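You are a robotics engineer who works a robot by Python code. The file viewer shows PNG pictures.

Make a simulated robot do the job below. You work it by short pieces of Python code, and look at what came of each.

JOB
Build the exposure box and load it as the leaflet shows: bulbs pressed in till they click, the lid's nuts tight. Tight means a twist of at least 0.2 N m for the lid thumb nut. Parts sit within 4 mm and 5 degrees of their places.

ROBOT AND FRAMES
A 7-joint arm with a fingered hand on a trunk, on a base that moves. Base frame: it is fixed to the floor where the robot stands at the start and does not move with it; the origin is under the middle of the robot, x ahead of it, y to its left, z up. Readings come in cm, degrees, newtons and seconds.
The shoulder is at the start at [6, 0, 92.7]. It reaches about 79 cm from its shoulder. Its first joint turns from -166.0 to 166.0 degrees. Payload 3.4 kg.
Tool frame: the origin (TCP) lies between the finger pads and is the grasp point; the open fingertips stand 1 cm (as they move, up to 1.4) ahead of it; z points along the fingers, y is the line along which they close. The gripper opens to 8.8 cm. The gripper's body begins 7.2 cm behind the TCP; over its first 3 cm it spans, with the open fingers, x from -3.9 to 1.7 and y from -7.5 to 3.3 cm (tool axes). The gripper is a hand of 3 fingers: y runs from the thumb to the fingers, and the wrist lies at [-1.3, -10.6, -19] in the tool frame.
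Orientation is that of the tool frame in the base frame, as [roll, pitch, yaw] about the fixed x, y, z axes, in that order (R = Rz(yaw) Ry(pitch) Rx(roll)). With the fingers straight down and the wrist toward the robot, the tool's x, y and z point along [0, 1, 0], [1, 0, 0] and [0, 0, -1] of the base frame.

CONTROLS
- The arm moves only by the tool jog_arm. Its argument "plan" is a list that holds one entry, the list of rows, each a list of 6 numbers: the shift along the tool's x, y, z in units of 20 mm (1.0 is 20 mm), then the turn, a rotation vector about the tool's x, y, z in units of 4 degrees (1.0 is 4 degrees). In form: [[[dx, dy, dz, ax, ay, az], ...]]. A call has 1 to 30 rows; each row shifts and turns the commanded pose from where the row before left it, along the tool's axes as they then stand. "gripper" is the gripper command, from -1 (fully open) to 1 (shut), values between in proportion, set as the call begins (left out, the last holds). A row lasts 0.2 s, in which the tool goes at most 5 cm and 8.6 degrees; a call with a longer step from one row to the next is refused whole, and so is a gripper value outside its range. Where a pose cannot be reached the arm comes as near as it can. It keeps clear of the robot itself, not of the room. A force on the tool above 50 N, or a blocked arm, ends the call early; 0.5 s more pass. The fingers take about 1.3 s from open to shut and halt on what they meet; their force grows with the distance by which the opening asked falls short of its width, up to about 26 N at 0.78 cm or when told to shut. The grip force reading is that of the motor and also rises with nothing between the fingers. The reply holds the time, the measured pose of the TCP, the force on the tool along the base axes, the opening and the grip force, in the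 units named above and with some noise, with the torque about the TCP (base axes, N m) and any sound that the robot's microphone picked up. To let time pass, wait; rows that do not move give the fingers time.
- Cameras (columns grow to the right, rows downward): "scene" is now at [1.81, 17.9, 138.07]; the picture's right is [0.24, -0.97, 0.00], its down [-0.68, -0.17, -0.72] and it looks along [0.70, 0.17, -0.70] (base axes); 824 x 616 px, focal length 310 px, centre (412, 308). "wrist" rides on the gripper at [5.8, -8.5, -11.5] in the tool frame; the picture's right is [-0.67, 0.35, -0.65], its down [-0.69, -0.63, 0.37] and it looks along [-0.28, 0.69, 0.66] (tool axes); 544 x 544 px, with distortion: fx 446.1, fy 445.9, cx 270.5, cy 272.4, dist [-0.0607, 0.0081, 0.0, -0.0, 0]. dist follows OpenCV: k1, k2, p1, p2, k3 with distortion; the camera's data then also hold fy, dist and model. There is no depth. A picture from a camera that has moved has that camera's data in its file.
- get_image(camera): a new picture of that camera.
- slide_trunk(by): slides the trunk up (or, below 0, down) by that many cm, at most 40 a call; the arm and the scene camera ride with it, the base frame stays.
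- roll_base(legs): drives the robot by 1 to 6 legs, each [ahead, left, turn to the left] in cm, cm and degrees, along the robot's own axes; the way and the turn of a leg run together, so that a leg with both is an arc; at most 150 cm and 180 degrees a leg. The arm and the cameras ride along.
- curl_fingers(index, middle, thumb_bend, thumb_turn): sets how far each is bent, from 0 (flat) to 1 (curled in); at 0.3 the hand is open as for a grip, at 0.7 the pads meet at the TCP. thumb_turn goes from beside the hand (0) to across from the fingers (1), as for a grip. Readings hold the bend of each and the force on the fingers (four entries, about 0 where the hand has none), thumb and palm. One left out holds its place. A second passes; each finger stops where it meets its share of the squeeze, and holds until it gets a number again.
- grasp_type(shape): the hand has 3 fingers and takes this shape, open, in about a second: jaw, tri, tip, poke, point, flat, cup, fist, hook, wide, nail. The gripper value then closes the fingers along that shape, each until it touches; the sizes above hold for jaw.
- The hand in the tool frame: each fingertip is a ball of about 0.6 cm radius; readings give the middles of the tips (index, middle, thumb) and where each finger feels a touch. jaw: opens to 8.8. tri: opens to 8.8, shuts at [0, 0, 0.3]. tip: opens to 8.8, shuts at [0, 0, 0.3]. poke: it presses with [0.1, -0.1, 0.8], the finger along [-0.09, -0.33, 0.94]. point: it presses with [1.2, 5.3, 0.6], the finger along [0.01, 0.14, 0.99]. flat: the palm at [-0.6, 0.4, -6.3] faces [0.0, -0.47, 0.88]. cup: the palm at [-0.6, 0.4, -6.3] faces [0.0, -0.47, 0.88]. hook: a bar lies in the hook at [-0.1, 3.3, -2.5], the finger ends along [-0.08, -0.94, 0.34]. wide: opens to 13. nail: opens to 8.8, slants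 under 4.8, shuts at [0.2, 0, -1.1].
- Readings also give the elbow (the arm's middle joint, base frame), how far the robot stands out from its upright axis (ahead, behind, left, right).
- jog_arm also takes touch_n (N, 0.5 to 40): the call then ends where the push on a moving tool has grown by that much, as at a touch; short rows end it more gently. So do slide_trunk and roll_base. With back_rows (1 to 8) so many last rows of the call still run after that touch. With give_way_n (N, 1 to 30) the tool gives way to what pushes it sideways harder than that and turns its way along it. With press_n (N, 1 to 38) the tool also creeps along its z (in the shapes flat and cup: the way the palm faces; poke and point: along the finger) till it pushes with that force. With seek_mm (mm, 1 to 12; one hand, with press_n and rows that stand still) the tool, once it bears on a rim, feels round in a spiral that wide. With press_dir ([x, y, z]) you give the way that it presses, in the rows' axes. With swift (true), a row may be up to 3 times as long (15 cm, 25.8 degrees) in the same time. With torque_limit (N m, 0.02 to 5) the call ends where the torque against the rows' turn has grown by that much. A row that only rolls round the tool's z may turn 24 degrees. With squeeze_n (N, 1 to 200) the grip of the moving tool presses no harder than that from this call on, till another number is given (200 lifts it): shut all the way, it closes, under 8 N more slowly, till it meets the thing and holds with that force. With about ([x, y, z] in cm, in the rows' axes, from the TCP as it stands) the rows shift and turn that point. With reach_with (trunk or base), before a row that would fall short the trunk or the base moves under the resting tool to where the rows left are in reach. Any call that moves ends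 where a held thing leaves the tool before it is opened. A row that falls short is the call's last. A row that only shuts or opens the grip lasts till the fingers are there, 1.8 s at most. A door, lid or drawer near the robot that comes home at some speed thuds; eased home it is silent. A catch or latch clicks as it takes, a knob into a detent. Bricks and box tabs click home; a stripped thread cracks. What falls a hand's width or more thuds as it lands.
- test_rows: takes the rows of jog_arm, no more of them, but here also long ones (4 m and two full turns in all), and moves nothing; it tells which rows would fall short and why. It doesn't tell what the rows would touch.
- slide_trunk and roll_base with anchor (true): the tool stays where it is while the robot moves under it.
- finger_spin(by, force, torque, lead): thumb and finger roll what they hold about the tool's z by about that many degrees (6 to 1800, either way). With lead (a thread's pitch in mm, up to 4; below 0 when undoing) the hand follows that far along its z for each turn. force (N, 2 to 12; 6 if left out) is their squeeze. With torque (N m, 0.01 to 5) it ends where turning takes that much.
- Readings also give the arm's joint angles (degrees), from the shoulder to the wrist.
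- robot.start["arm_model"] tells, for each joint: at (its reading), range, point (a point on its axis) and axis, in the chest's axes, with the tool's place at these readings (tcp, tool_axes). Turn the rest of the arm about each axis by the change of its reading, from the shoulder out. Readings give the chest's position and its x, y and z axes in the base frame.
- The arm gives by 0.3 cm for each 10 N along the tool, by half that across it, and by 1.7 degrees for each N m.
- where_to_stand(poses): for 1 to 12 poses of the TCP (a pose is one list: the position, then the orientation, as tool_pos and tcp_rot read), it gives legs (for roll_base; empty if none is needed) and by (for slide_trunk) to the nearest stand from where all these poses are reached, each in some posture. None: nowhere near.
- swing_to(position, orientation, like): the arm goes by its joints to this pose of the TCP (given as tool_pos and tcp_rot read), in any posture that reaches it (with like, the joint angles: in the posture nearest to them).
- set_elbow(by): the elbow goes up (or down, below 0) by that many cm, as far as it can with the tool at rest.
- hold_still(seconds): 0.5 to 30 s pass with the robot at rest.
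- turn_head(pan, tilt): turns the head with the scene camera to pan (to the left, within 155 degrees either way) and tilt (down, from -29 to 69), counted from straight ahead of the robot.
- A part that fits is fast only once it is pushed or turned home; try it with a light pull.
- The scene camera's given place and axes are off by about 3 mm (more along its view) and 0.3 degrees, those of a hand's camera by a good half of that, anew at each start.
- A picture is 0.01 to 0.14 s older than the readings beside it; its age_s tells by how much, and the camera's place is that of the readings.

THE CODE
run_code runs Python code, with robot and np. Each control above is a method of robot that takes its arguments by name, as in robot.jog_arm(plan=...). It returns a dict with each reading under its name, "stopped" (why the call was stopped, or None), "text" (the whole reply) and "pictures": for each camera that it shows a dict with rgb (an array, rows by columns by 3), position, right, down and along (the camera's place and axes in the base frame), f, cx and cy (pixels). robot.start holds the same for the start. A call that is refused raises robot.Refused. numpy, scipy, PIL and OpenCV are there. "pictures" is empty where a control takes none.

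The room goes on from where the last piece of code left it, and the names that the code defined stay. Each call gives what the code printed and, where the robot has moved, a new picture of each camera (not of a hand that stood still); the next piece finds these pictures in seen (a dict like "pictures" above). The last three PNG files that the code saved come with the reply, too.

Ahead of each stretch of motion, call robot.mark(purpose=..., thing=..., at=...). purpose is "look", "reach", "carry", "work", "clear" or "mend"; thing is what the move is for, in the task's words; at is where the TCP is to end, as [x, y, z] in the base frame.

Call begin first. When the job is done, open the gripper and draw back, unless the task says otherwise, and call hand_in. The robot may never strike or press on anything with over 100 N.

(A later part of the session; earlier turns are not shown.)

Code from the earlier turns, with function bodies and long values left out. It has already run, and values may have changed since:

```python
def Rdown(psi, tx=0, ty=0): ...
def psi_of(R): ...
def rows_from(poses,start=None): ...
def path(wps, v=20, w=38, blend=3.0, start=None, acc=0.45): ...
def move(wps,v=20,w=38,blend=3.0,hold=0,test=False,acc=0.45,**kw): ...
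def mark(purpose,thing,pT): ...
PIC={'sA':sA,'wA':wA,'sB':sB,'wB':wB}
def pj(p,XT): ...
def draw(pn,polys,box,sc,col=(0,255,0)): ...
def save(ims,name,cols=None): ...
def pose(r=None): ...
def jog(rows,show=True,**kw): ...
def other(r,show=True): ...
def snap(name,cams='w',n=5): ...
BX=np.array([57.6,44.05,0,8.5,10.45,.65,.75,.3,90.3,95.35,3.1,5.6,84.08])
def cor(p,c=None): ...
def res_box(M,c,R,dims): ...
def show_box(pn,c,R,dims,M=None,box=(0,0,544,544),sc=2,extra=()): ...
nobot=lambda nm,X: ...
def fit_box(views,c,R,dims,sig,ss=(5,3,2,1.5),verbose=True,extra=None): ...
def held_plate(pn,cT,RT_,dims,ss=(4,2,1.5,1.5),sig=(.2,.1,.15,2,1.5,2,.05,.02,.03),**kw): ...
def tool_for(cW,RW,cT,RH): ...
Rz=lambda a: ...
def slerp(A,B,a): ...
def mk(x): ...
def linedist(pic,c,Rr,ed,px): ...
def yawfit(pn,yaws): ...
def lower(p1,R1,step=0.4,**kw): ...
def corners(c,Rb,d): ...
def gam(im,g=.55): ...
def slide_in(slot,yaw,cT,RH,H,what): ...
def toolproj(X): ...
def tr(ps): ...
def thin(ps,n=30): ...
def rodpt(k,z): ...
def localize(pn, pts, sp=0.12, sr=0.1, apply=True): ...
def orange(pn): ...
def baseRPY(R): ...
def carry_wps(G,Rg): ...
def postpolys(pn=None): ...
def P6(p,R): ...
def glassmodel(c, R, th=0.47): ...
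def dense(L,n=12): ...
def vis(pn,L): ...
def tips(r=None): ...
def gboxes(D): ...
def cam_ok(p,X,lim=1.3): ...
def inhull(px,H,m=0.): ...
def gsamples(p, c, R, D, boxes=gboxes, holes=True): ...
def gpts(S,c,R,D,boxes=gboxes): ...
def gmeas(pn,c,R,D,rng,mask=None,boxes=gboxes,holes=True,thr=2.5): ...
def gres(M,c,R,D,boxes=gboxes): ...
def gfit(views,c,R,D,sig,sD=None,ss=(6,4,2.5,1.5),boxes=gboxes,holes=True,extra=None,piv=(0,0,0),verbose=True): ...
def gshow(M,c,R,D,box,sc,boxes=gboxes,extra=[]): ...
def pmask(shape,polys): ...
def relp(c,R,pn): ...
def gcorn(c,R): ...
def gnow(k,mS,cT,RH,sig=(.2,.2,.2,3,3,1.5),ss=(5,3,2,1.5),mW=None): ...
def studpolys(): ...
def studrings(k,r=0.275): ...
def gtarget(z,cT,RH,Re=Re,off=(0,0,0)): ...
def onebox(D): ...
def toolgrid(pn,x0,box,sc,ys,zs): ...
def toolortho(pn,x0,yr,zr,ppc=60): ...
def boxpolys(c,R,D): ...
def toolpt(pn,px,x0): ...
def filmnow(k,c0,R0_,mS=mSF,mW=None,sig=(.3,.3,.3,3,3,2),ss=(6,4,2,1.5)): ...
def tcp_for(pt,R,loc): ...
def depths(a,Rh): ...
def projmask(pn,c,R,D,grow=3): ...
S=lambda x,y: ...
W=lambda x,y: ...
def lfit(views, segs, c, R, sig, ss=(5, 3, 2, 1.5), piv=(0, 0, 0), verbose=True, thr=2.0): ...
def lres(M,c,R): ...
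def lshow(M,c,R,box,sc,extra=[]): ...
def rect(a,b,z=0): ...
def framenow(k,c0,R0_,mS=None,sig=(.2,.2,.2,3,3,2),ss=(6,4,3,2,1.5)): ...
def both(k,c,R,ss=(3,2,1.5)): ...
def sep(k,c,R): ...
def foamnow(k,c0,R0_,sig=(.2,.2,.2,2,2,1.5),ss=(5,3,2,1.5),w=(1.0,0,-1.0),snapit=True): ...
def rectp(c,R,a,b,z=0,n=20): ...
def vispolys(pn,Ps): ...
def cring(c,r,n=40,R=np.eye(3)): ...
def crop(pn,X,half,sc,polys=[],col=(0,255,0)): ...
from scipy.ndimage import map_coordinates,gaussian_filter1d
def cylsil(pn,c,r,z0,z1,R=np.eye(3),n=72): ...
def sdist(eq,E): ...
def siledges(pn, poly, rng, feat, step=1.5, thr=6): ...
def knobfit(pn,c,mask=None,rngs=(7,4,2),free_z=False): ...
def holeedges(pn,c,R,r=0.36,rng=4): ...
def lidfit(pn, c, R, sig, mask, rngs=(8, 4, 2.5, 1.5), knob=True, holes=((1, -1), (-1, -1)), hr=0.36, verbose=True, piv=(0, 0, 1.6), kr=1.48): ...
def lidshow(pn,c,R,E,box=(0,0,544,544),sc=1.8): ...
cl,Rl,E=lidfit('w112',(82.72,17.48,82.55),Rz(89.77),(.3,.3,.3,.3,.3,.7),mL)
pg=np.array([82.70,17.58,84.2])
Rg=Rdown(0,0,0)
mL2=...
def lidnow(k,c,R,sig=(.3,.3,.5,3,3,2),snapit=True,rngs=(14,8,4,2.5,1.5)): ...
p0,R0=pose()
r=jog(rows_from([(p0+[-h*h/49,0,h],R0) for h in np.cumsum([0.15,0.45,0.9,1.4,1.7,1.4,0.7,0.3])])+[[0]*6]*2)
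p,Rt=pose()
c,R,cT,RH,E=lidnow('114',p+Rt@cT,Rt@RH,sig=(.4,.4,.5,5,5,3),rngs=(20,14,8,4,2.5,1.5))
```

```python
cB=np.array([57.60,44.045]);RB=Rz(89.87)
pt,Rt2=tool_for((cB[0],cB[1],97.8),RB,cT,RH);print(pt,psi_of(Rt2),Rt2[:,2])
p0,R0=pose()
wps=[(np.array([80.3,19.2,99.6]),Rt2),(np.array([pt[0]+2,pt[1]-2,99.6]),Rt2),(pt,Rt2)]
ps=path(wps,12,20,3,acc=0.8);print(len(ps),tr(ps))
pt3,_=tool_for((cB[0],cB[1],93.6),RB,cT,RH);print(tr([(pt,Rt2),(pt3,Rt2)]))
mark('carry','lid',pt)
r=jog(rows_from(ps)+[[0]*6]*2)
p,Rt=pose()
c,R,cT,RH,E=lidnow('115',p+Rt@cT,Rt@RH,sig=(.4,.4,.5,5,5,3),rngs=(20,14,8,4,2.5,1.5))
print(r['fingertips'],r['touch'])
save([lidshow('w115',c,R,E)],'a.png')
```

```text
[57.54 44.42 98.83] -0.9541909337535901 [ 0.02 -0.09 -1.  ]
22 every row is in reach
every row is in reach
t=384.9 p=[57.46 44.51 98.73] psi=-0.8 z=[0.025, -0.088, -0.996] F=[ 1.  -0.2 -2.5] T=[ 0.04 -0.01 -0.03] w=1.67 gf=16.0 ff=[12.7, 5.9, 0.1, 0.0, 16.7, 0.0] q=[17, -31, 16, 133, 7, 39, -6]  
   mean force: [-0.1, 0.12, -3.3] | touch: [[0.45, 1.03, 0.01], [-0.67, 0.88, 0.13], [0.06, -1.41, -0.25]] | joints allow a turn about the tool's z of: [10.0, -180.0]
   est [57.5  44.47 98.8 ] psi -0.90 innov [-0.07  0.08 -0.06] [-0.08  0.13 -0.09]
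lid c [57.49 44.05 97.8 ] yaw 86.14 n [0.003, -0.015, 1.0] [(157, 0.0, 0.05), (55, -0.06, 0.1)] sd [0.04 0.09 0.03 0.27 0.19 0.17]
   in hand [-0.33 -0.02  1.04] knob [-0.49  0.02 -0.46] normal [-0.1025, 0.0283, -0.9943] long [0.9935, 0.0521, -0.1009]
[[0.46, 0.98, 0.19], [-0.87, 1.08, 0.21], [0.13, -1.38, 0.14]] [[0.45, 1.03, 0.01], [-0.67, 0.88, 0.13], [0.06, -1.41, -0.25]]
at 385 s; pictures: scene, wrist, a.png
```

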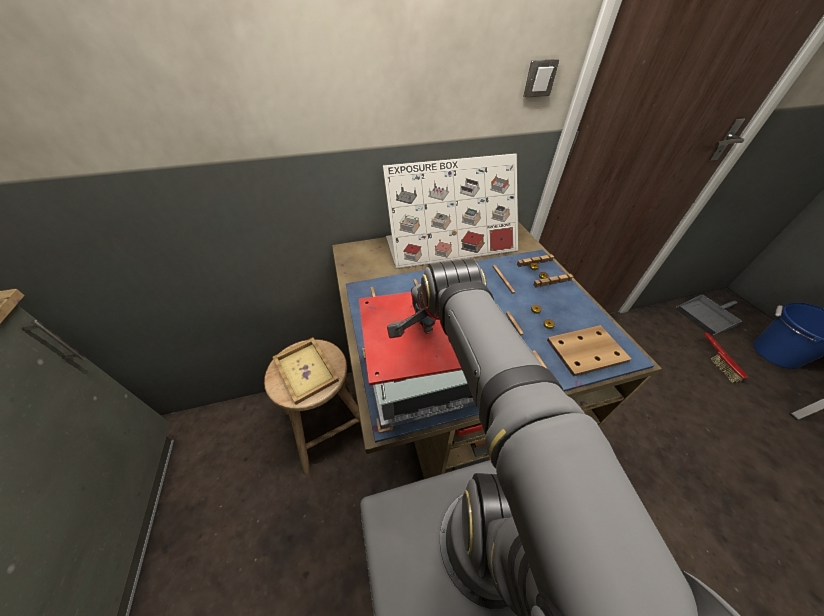

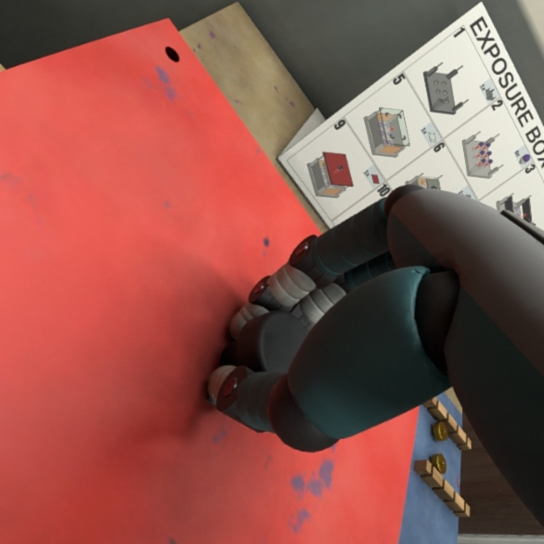

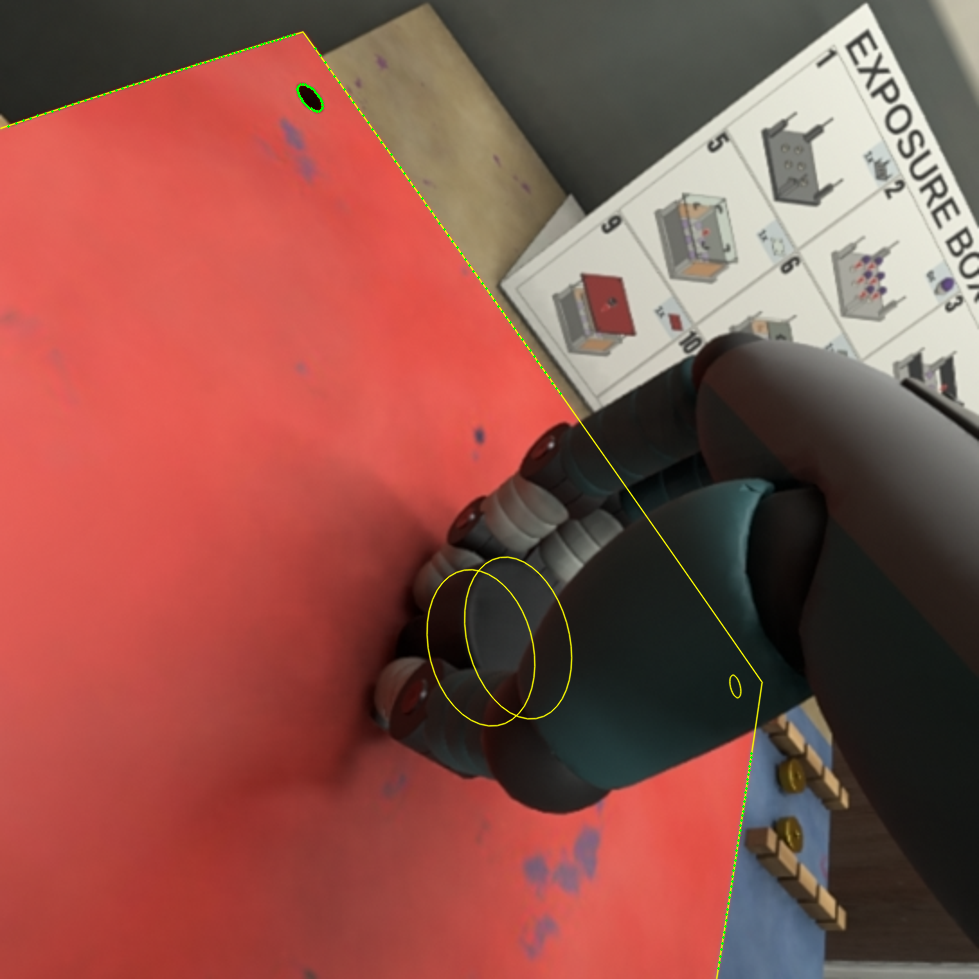

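```python
other(robot.hold_still(seconds=1.5))
p,Rt=pose()
c,R,cT,RH,E=lidnow('116',p+Rt@cT,Rt@RH,sig=(.4,.4,.5,5,5,3),rngs=(20,14,8,4,2.5,1.5))
```

```text
t=386.4 p=[57.46 44.51 98.72] psi=-0.8 z=[0.025, -0.088, -0.996] F=[-0.4 -0.1 -2.3] T=[-0.01 -0.01 -0.01] w=1.67 gf=15.5 ff=[12.3, 6.1, 0.1, 0.0, 16.7, 0.0] q=[17, -31, 16, 133, 7, 39, -6]  
   mean force: [-0.01, 0.04, -2.93] | touch: [[0.48, 1.14, -0.14], [-0.86, 0.82, 0.23], [0.1, -1.38, -0.25]]
lid c [57.48 44.04 97.79] yaw 86.05 n [0.005, -0.018, 1.0] [(157, 0.0, 0.05), (55, -0.07, 0.09)] sd [0.04 0.09 0.03 0.27 0.19 0.17]
   in hand [-0.34 -0.03  1.04] knob [-0.49  0.01 -0.45] normal [-0.1053, 0.0305, -0.994] long [0.9932, 0.0537, -0.1035]
at 386 s; pictures: scene, wrist
```

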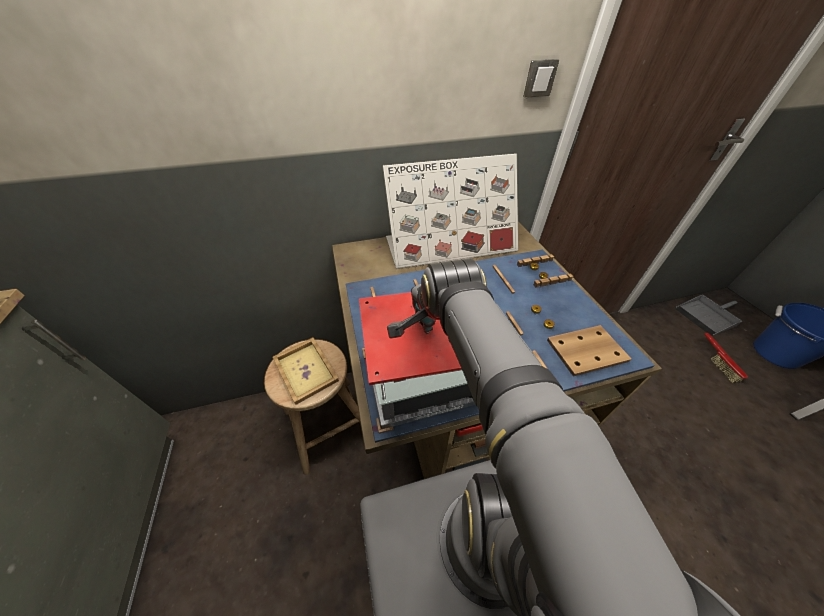

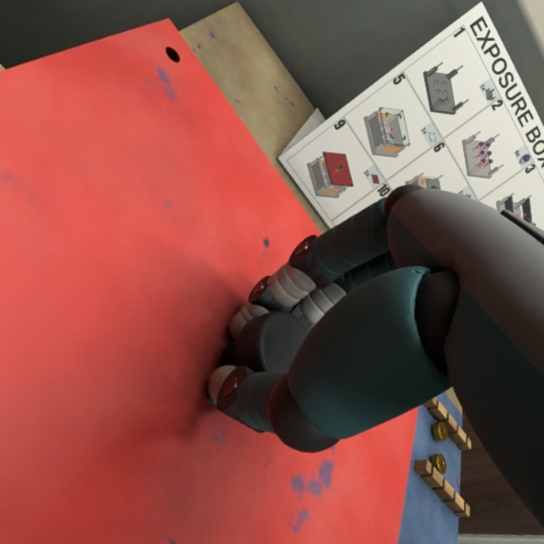

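```python
print(BX if 'BX' in globals() else None)
STUD={'BL':(66.13,54.51),'FL':(49.11,54.55),'FR':(49.07,33.58),'BR':(66.08,33.54)}
def studpolys(k,xy=None,zs=(90.55,95.25),r=.29):
    x,y=xy if xy is not None else STUD[k];return [cring((x,y,z),r,24) for z in zs]+[cring((x,y,95.42),.2,24)]
ims=[crop(pn,(66.13,54.51,93.2),55,5,studpolys('BL')) for pn in ('w109','w110','w111')]
ims2=[crop('s112',(*STUD[k],93.2),18,11,studpolys(k)) for k in STUD]
save(ims,'a.png');save(ims2,'b.png')
```

```text
[57.6  44.04 -0.13  8.51 10.48  0.64  0.83  0.31 90.06 95.42  3.1   5.59 84.19]
at 386 s; pictures: a.png, b.png
```

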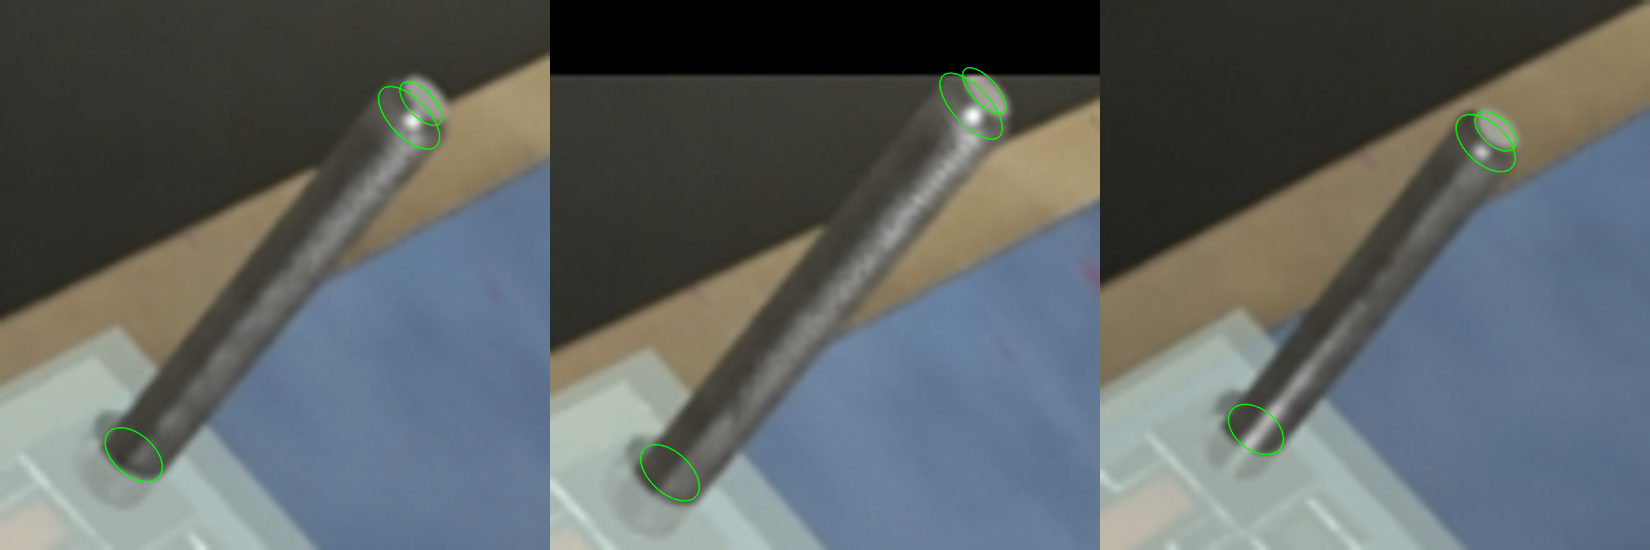

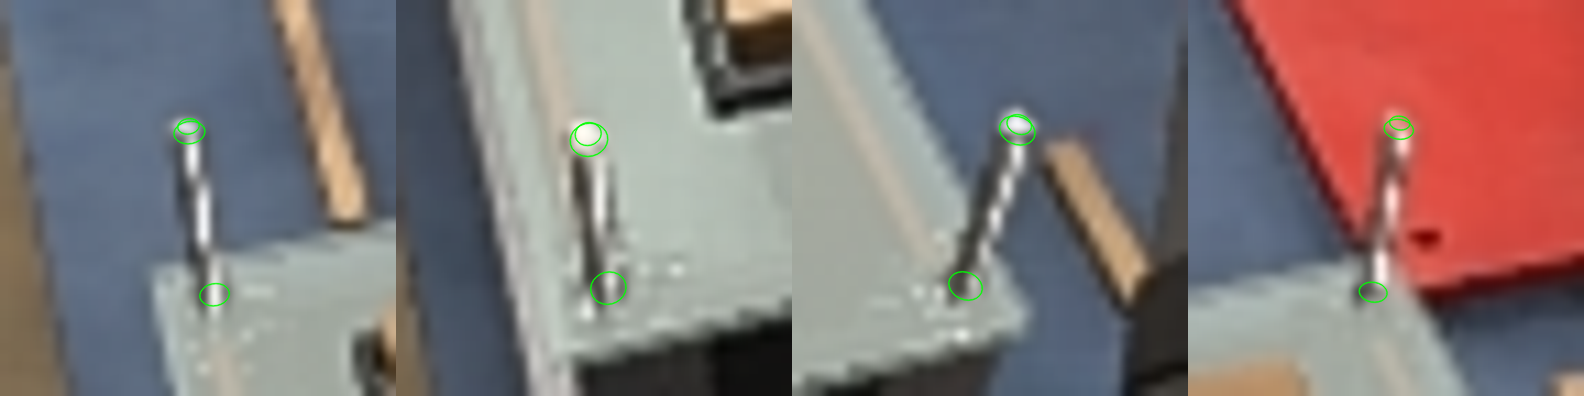

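```python
cB=np.array([57.62,44.05])
pt,Rt2=tool_for((cB[0],cB[1],96.75),RB,cT,RH);print(pt,psi_of(Rt2),Rt2[:,2])
ps=path([(pt,Rt2)],2,5,3,acc=0.7);print(len(ps),tr(ps),tr([(pt,Rt2),(pt-[0,0,3.3],Rt2)]))
mark('carry','lid',pt)
r=jog(rows_from(ps)+[[0]*6]*2)
p,Rt=pose()
c,R,cT,RH,E=lidnow('117',p+Rt@cT,Rt@RH,sig=(.4,.4,.5,5,5,3),rngs=(20,14,8,4,2.5,1.5))
def holes_(c,R,th=0.85): return {k:c+R@[a*10.49,b*8.5,-th] for k,(a,b) in dict(BL=(1,-1),FL=(1,1),FR=(-1,1),BR=(-1,-1)).items()}
for k,h in holes_(c,R).items(): print(k,h-np.r_[STUD[k],95.42])
Ps=rectp(c,R,12,10)+rectp(c,R,12,10,-.85)+[cring(c+R@[a*10.49,b*8.5,0],.36,24,R) for a in(1,-1) for b in (1,-1)]
save([draw('s117',Ps+studpolys('FL'),np.array([345,280,485,420]),7)],'a.png')
```

```text
[57.6  44.49 97.75] 2.949531630822579 [ 0.04 -0.1  -0.99]
8 every row is in reach every row is in reach
t=388.4 p=[57.62 44.54 97.82] psi=3.0 z=[0.04, -0.104, -0.994] F=[-0.3 -0.4 -2.6] T=[0.01 0.02 0.02] w=1.63 gf=15.6 ff=[10.6, 6.1, 0.1, 0.0, 18.5, 0.1] q=[15, -30, 14, 135, 8, 36, -10]  
   mean force: [-0.15, -0.12, -3.04] | touch: [[0.55, 1.12, -0.18], [-0.77, 0.97, 0.18], [0.08, -1.49, -0.17]] | joints allow a turn about the tool's z of: [10.0, -170.0]
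   est [57.61 44.5  97.78] psi 2.96 innov [0.02 0.03 0.07] [-0.19 -0.08 -0.01]
lid c [57.64 44.   96.78] yaw 91.59 n [-0.004, -0.005, 1.0] [(156, 0.02, 0.06), (57, -0.04, 0.08)] sd [0.04 0.09 0.03 0.28 0.18 0.17]
   in hand [-0.39 -0.03  1.05] knob [-0.56  0.01 -0.44] normal [-0.1102, 0.0271, -0.9935] long [0.9937, 0.024, -0.1095]
BL [-0.29  0.22  0.59]
FL [-0.26 -0.29  0.51]
FR [ 0.36 -0.29  0.42]
BR [0.35 0.22 0.5 ]
at 388 s; pictures: scene, wrist, a.png
```

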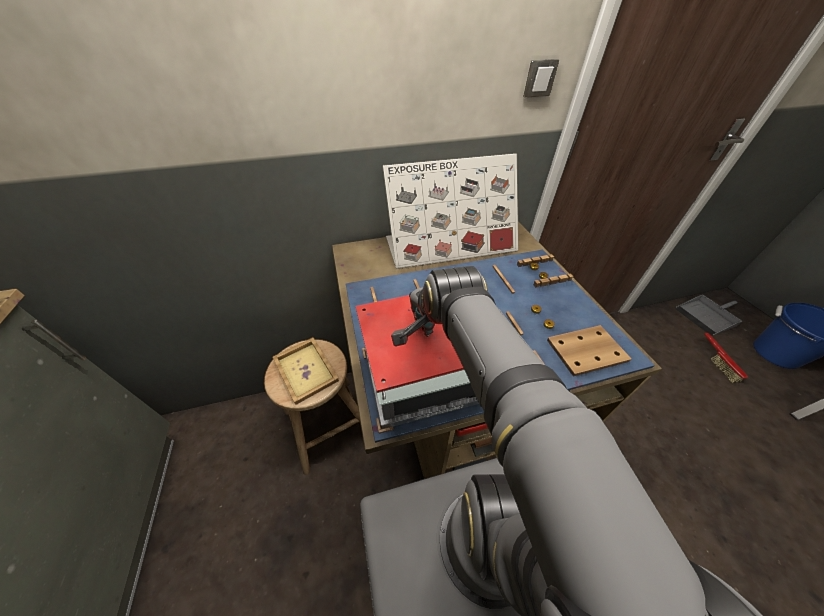

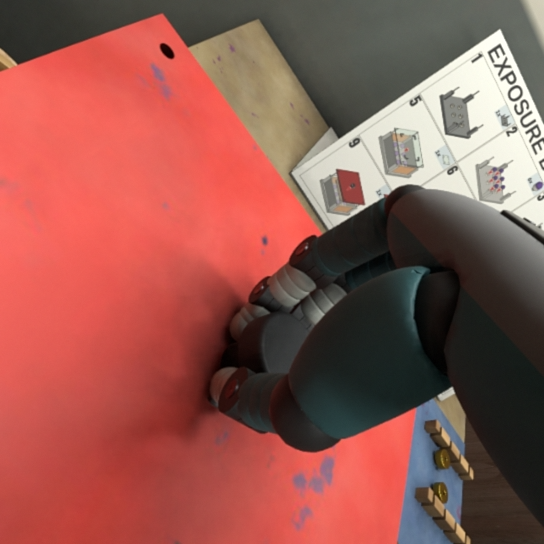

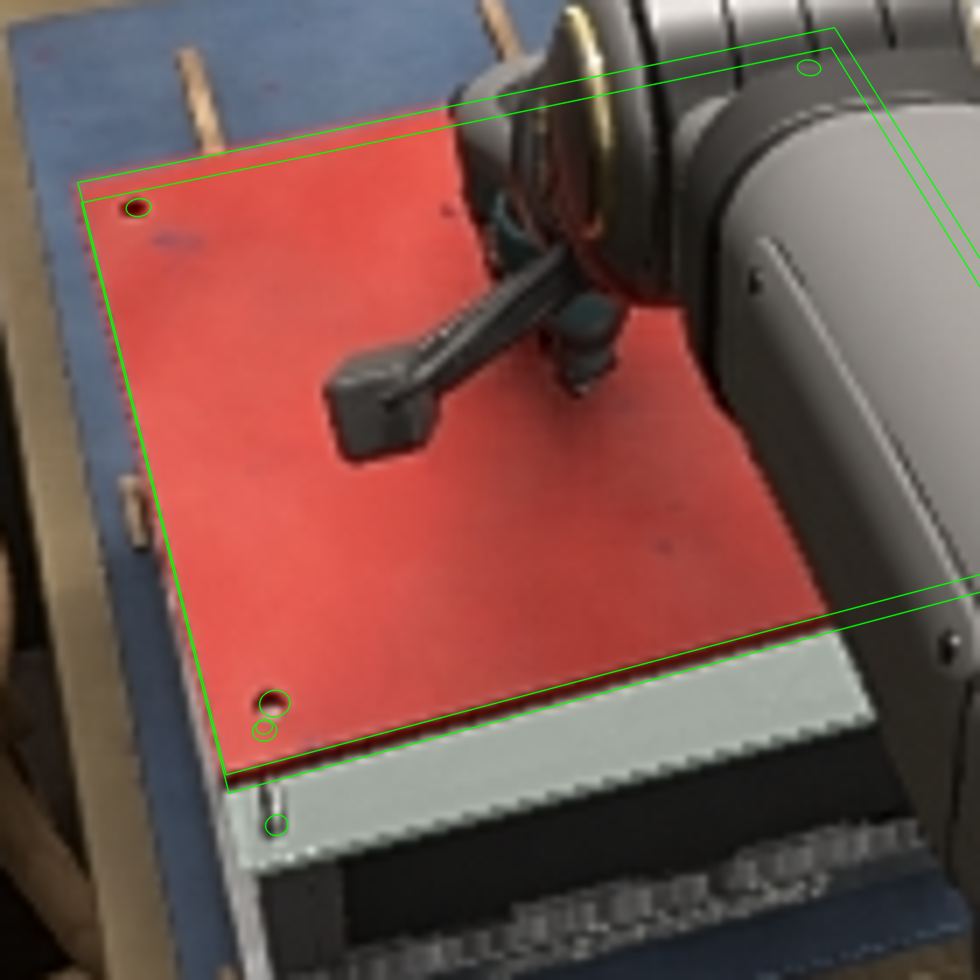

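```python
cB=np.array([57.62,44.07])
def lidstep(k,z,gain=1.0,n=5,hold=2,**kw):
    global c,R,cT,RH,E
    Rw=slerp(R,RB,gain) if gain!=1 else RB
    pt,Rt2=tool_for((cB[0],cB[1],z),Rw,cT,RH);p0,R0=pose();mark('carry','lid',pt)
    s=(1-np.cos(np.pi*np.arange(1,n+1)/n))/2
    r=jog(rows_from([(p0+(pt-p0)*a,slerp(R0,Rt2,a)) for a in s])+[[0]*6]*hold,**kw)
    p,Rt=pose()
    c,R,cT,RH,E=lidnow(k,p+Rt@cT,Rt@RH,sig=(.4,.4,.5,5,5,3),rngs=(14,8,4,2.5,1.5))
    for kk,h in holes_(c,R).items(): print(kk,h-np.r_[STUD[kk],95.42])
    return r
r=lidstep('118',96.55,gain=0.85)
```

```text
t=389.9 p=[57.65 44.73 97.64] psi=1.6 z=[0.029, -0.106, -0.994] F=[-0.6 -0.3 -2.3] T=[-0.03 -0.03 -0.03] w=1.63 gf=15.6 ff=[10.6, 6.1, 0.0, 0.0, 18.5, 0.0] q=[16, -30, 16, 135, 7, 36, -8]  
   mean force: [0.15, -0.17, -3.05] | touch: [[0.45, 1.07, -0.25], [-0.74, 0.9, 0.16], [0.11, -1.46, -0.23]] | joints allow a turn about the tool's z of: [10.0, -180.0]
   est [57.62 44.61 97.56] psi 1.52 innov [0.04 0.12 0.04] [ 0.05  0.2  -0.07]
lid c [57.62 44.1  96.57] yaw 90.15 n [-0.0, -0.002, 1.0] [(156, 0.01, 0.05), (57, -0.03, 0.06)] sd [0.04 0.09 0.03 0.28 0.18 0.17]
   in hand [-0.4  -0.04  1.04] knob [-0.56  0.   -0.45] normal [-0.1109, 0.0275, -0.9935] long [0.9936, 0.0239, -0.1102]
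BL [-0.03  0.11  0.32]
FL [-0.01  0.02  0.32]
FR [0.08 0.01 0.27]
BR [0.07 0.1  0.27]
at 390 s; pictures: scene, wrist
```

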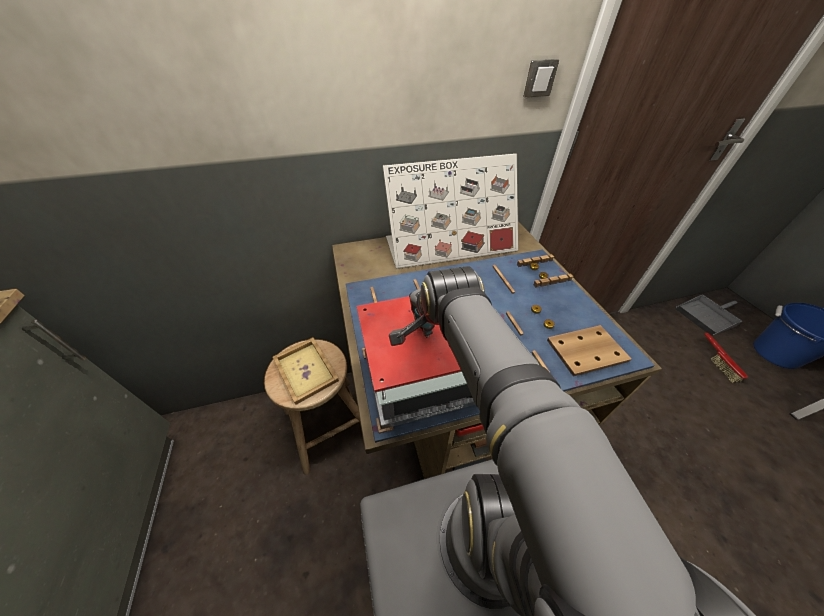

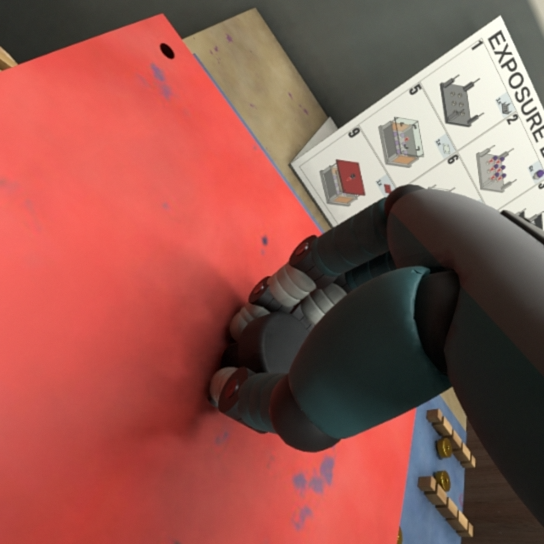

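```python
snap('118','s',10)
def blob(pn,X,half=3.0,sign=1,ch=1):
    p=cor(PIC[pn]);a=np.atleast_2d(pj(p,np.array(X,float)))[0];im=p['rgb'][...,ch].astype(float)*sign;b=a.copy()
    for _ in range(4):
        gx,gy=np.meshgrid(np.arange(-half,half+.01,.25),np.arange(-half,half+.01,.25));v=map_coordinates(im,[b[1]+gy,b[0]+gx],order=3);m=gx**2+gy**2<=half**2
        w=np.clip(v-(v[m].max()+np.median(v[m]))/2,0,None)*m;b=b+[(w*gx).sum()/w.sum(),(w*gy).sum()/w.sum()]
    return b,b-a
for pn in ('s112','s113','s114'):
    print(pn,[(k,blob(pn,(*STUD[k],95.4),2.5,1,2)[1].round(2).tolist()) for k in STUD])
print('BL hole',blob('s118',c+R@[10.49,-8.5,0],3,-1,0)[1])
mS=pmask((616,824),[[(408,270),(520,260),(520,420),(462,385),(440,335),(410,335)]])
segs=[((12,10,0),(12,-10,0)),((12,-10,0),(-12,-10,0)),((12,10,0),(-12,10,0))]
cs,Rs,Ms=lfit([('s118',mS)],segs,c,R,(.2,.2,.01,.05,.05,.6),ss=(3,2,2))
Ps=rectp(c,R,12,10)+rectp(c,R,12,10,-.85)+[cring(c+R@[a*10.49,b*8.5,z],.36,24,R) for a in(1,-1) for b in (1,-1) for z in (0,-.85)]
save([crop('s118',c+R@[10.49,8.5,-1.5],20,24,Ps+studpolys('FL')),crop('s118',c+R@[10.49,8.5,-1.5],20,24)],'a.png')
```

```text
s112 [('BL', [0.17, 1.75]), ('FL', [-0.3, -0.04]), ('FR', [-0.17, 0.21]), ('BR', [0.27, 1.61])]
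s113 [('BL', [0.32, 2.48]), ('FL', [-0.29, -0.09]), ('FR', [-0.14, -0.21]), ('BR', [0.02, 0.82])]
s114 [('BL', [0.21, 2.25]), ('FL', [-0.36, -0.1]), ('FR', [-0.21, -0.15]), ('BR', [0.13, 1.59])]
BL hole [-0.29  0.18]
c [57.61 44.18 96.57] yaw 90.06 n [-0.0, -0.002, 1.0] res [('s118', 159, 0.04)] sd [0.03 0.03 0.01 0.05 0.05 0.21]
at 390 s; pictures: a.png
```

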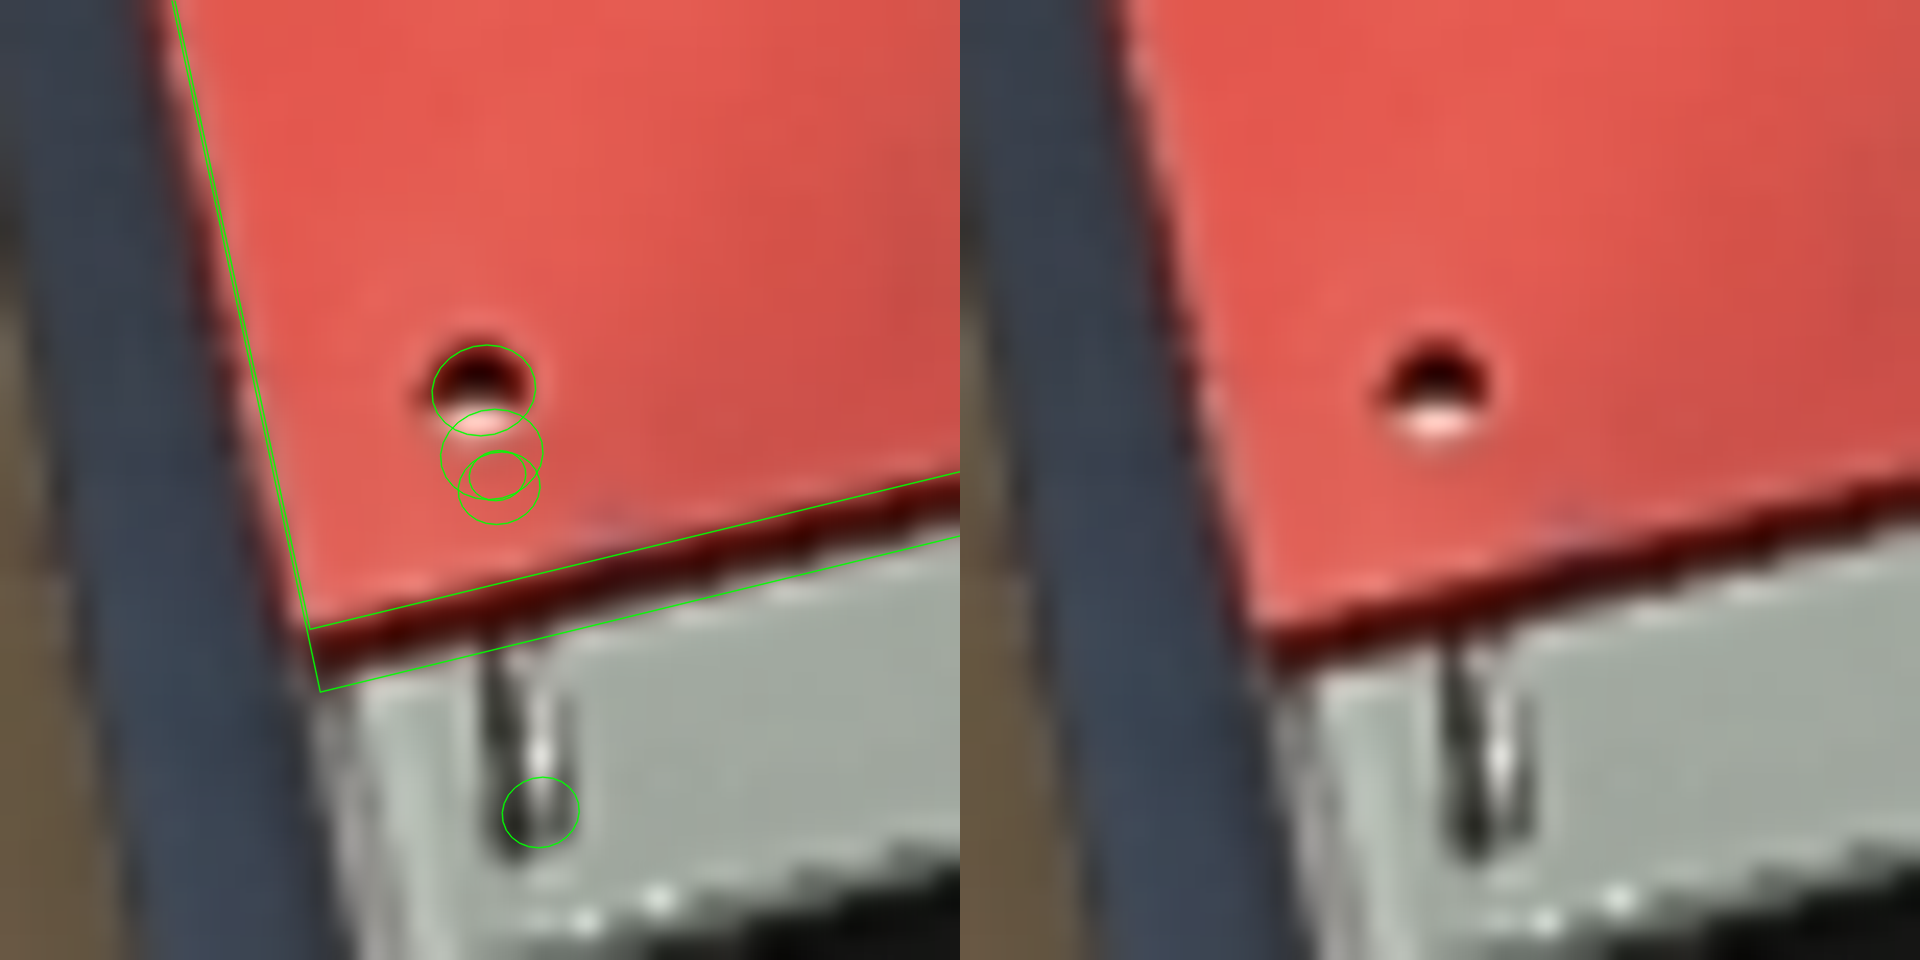

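```python
pt,Rt2=tool_for((57.61,44.04,96.45),Rz(89.87),cT,RH);p0,R0=pose();print(pt-p0)
mark('carry','lid',pt-[0,0,3.1])
ps=[(p0+(pt-p0)*.5,slerp(R0,Rt2,.5)),(pt,Rt2)]+[(pt-[0,0,h],Rt2) for h in (0.1,0.25,0.4,0.55,0.7,0.9,1.15,1.45)]
r=jog(rows_from(ps)+[[0]*6]*2,touch_n=2)
p,Rt=pose()
c,R,cT,RH,E=lidnow('119',p+Rt@cT,Rt@RH,sig=(.4,.4,.5,5,5,3),rngs=(20,14,8,4,2.5,1.5))
for kk,h in holes_(c,R,.7).items(): print(kk,h-np.r_[STUD[kk],95.42])
save([crop('w119',c+R@[10.49,-8.5,0],30,12),crop('s119',c+R@[10.49,8.5,0],15,24)],'a.png')
```

```text
[-0.01 -0.06 -0.12]
t=392.5 p=[57.51 44.5  95.79] psi=1.1 z=[0.028, -0.114, -0.993] F=[ 0.2 -0.3 -3.7] T=[-0.   -0.01  0.05] w=1.63 gf=16.5 ff=[10.6, 6.3, 0.0, 0.0, 18.6, 0.0] q=[17, -30, 17, 137, 6, 33, -6]  
   mean force: [0.41, -0.35, -3.11] | touch: [[0.53, 1.08, -0.18], [-0.81, 0.92, 0.2], [0.05, -1.57, -0.26]] | joints allow a turn about the tool's z of: [10.0, -180.0]
   est [57.6  44.54 95.97] psi 1.22 innov [-0.03 -0.05 -0.11] [ 0.15 -0.17  0.09]
lid c [57.59 44.02 94.97] yaw 89.96 n [-0.001, -0.001, 1.0] [(155, 0.02, 0.06), (45, 0.21, 0.21)] sd [0.04 0.09 0.03 0.29 0.19 0.18]
   in hand [-0.4  -0.05  1.05] knob [-0.57 -0.01 -0.44] normal [-0.1127, 0.026, -0.9933] long [0.9935, 0.022, -0.1121]
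BL [-0.03 -0.   -1.13]
FL [-0.01 -0.03 -1.15]
FR [ 0.01 -0.04 -1.18]
BR [ 0.   -0.01 -1.16]
at 393 s; pictures: scene, wrist, a.png
```

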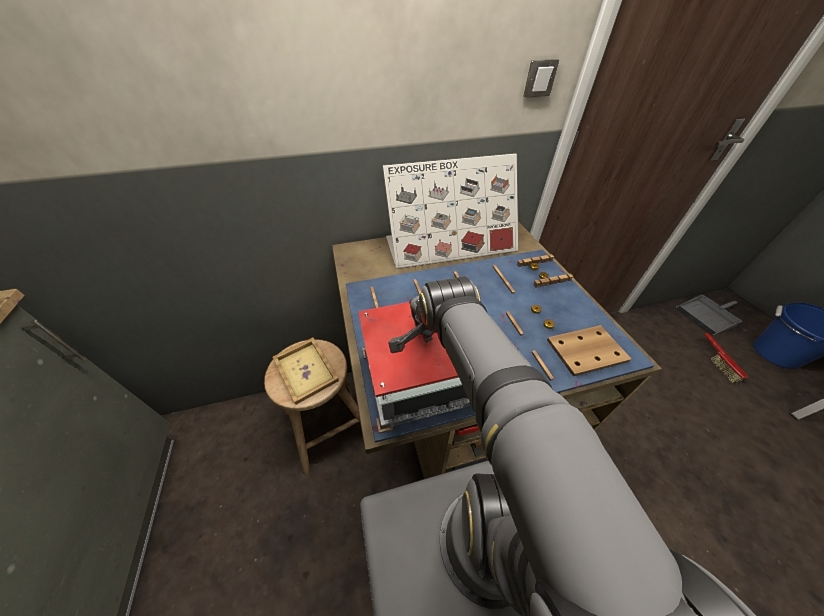

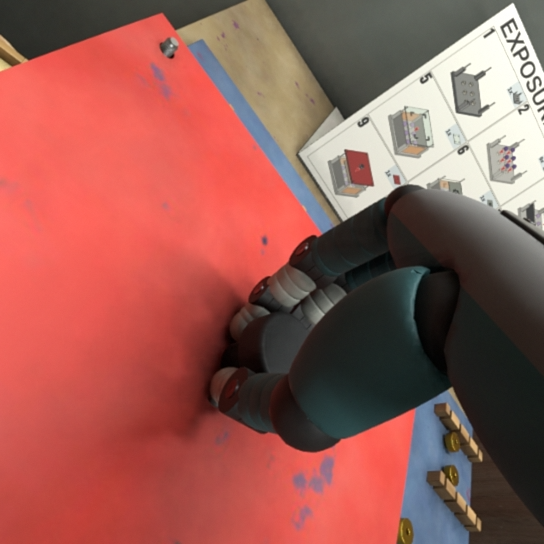

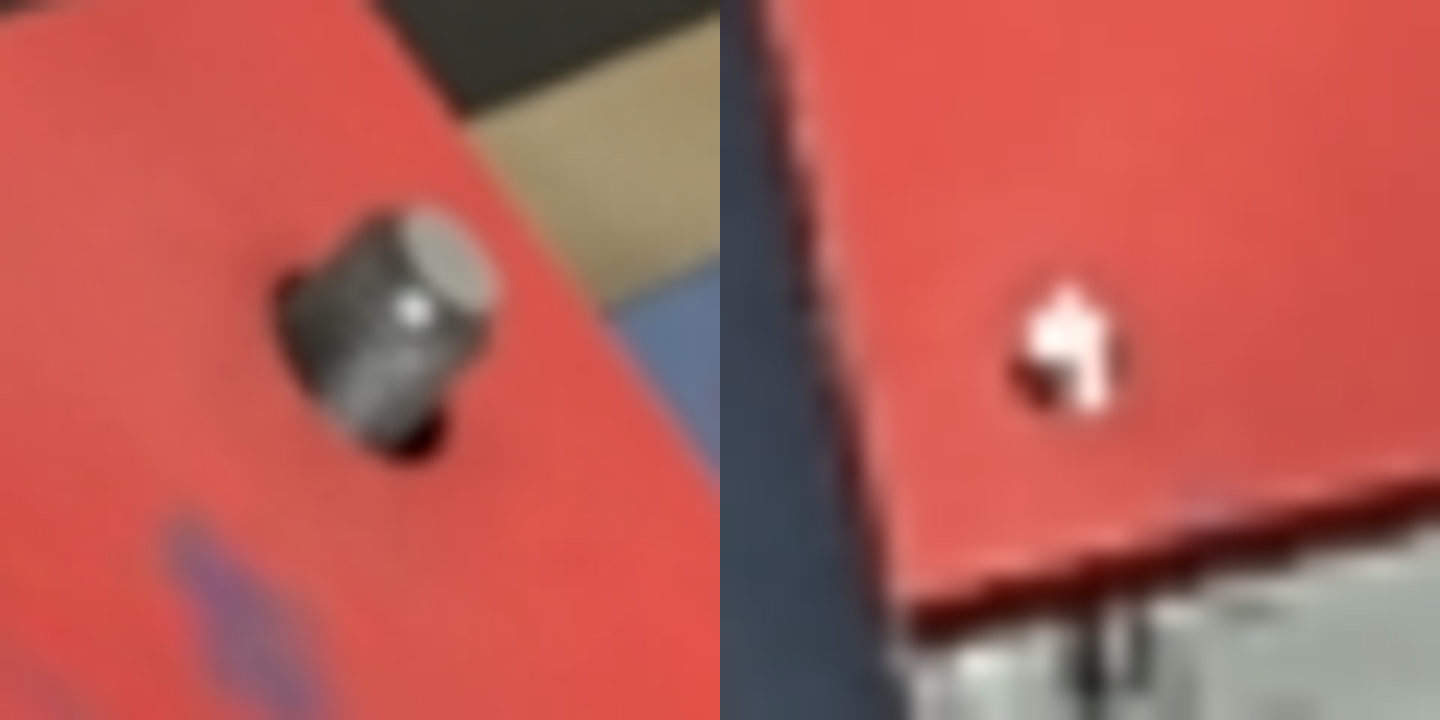

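```python
p0,R0=pose();mark('carry','lid',p0-[0,0,1.6])
ps=[(p0-[0,0,h],R0) for h in (0.25,0.6,0.95,1.2,1.35,1.5,1.62,1.74,1.86,1.98)]
r=jog(rows_from(ps),touch_n=3)
p,Rt=pose()
c,R,cT,RH,E=lidnow('120',p+Rt@cT,Rt@RH,sig=(.4,.4,.5,5,5,3),rngs=(20,14,8,4,2.5,1.5))
print(r['fingertips'])
```

```text
t=394.1 p=[57.54 44.56 94.98] psi=1.1 z=[0.028, -0.116, -0.993] F=[-0.9 -0.2 -2. ] T=[-0.02  0.01  0.04] w=1.55 gf=15.5 ff=[10.1, 6.4, 0.0, 0.0, 23.6, 0.0] q=[17, -29, 17, 139, 6, 31, -6] 
   STOP: stopped in row 6: the force on the tool changed by as much as was asked; the commanded pose now lies on the row's line, as far along as the tool got 
   touch: [[0.43, 1.08, -0.28], [-0.85, 0.94, 0.23], [0.04, -1.54, 0.08]] | joints allow a turn about the tool's z of: [10.0, -170.0] | stopped in row 6: the force on the tool changed by as much as was asked; the commanded pose now lies on the row's line, as far along as the tool got
   est [57.56 44.56 94.98] psi 1.12 innov [-0.04  0.02  0.99] [ 0.18 -0.24  0.08]
lid c [57.54 44.04 93.96] yaw 89.78 n [-0.007, 0.002, 1.0] [(153, -0.01, 0.08), (40, 0.23, 0.23)] sd [0.04 0.09 0.03 0.29 0.2  0.18]
   in hand [-0.4  -0.06  1.07] knob [-0.57 -0.04 -0.42] normal [-0.1136, 0.0172, -0.9934] long [0.9933, 0.0234, -0.1132]
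[[0.53, 0.87, 0.15], [-1.01, 1.04, 0.26], [0.0, -1.41, 0.23]]
at 394 s; pictures: scene, wrist
```

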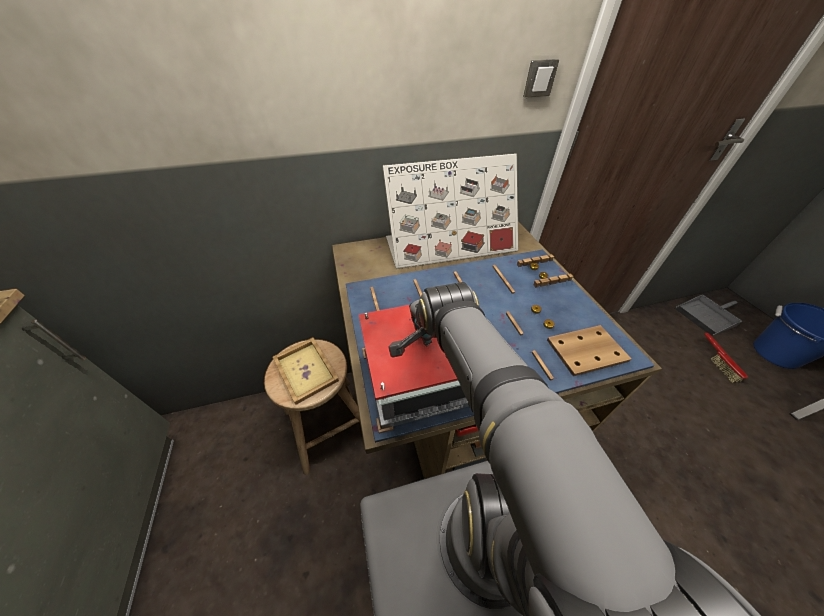

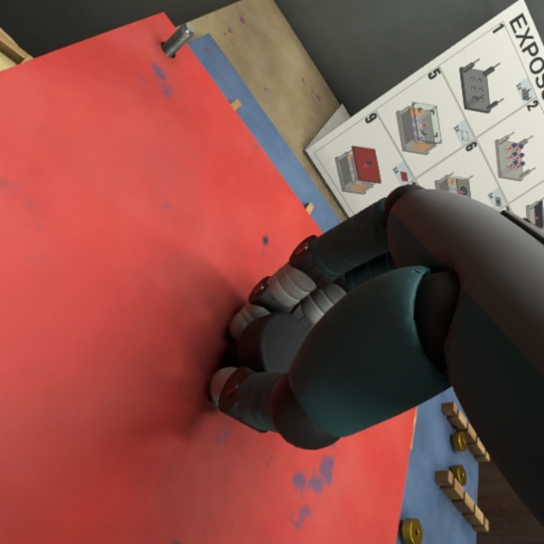

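```python
p0,R0=pose();mark('carry','lid',p0-[0,0,0.6])
ps=[(p0+[0.05,0,-h],R0) for h in (0.12,0.25,0.38,0.5,0.62,0.74,0.86,0.98)]
r=jog(rows_from(ps),touch_n=3.5)
p,Rt=pose()
c,R,cT,RH,E=lidnow('121',p+Rt@cT,Rt@RH,sig=(.4,.4,.5,5,5,3),rngs=(20,14,8,4,2.5,1.5))
print(r['fingertips'])
```

```text
t=395.2 p=[57.57 44.53 94.98] psi=1.2 z=[0.026, -0.114, -0.993] F=[-0.4 -0.2 -1.9] T=[0.01 0.03 0.  ] w=1.56 gf=16.2 ff=[10.2, 6.6, 0.0, 0.1, 22.9, 0.1] q=[17, -29, 17, 139, 6, 31, -6] 
   STOP: stopped in row 3: the force on the tool changed by as much as was asked; the commanded pose now lies on the row's line, as far along as the tool got 
   touch: [[0.39, 1.08, -0.19], [-0.79, 0.89, 0.25], [0.06, -1.51, -0.13]] | joints allow a turn about the tool's z of: [10.0, -170.0] | stopped in row 3: the force on the tool changed by as much as was asked; the commanded pose now lies on the row's line, as far along as the tool got
   est [57.59 44.54 94.97] psi 1.15 innov [-0.03 -0.01  0.97] [ 0.05  0.05 -0.04]
lid c [57.57 44.03 93.95] yaw 89.66 n [-0.006, 0.001, 1.0] [(153, 0.0, 0.07), (40, 0.08, 0.12)] sd [0.04 0.09 0.03 0.29 0.2  0.18]
   in hand [-0.39 -0.05  1.07] knob [-0.56 -0.03 -0.42] normal [-0.1132, 0.017, -0.9934] long [0.9933, 0.0261, -0.1127]
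[[0.53, 0.87, 0.15], [-1.01, 1.04, 0.26], [0.0, -1.41, 0.23]]
at 395 s; pictures: scene, wrist
```

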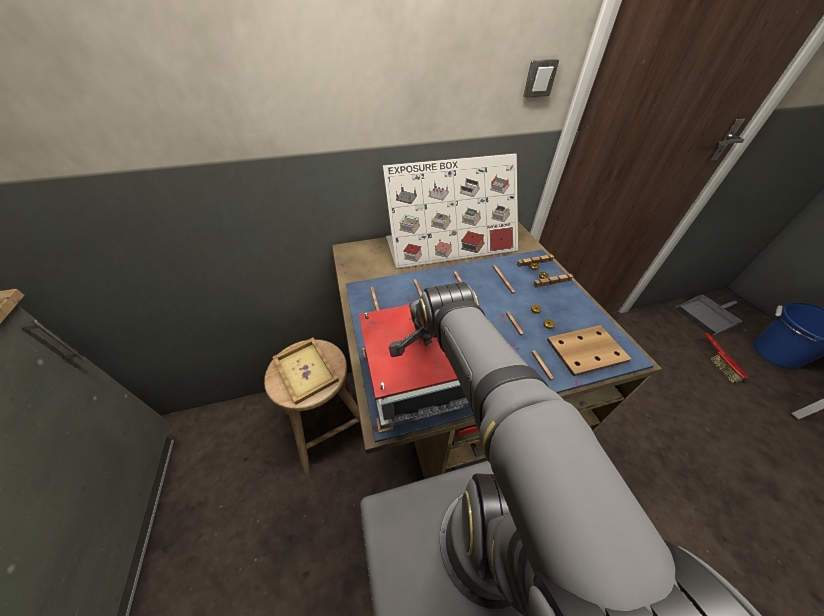

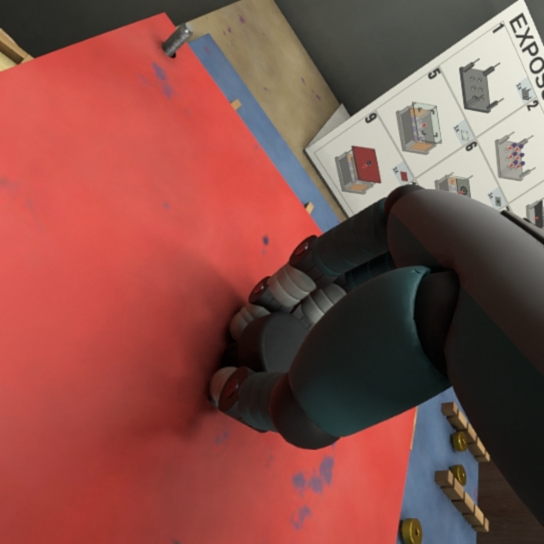

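```python
fr=np.array([57.63,44.13,92.68])
A=[];
for z,col in ((92.82,(0,255,0)),(93.15,(255,255,0))):
    Ps=rectp(np.array([57.63,44.12,z]),Rz(89.7),5.95,3.95)
    A.append(draw('w111',vispolys('w111',Ps),np.array([0,180,320,544]),3,col))
save(A,'a.png')
B=[crop('s112',(57.6,44.1,92.8),55,9),crop('s121',(48,50,91),55,9)]
save(B,'b.png')
```

```text
at 395 s; pictures: a.png, b.png
```

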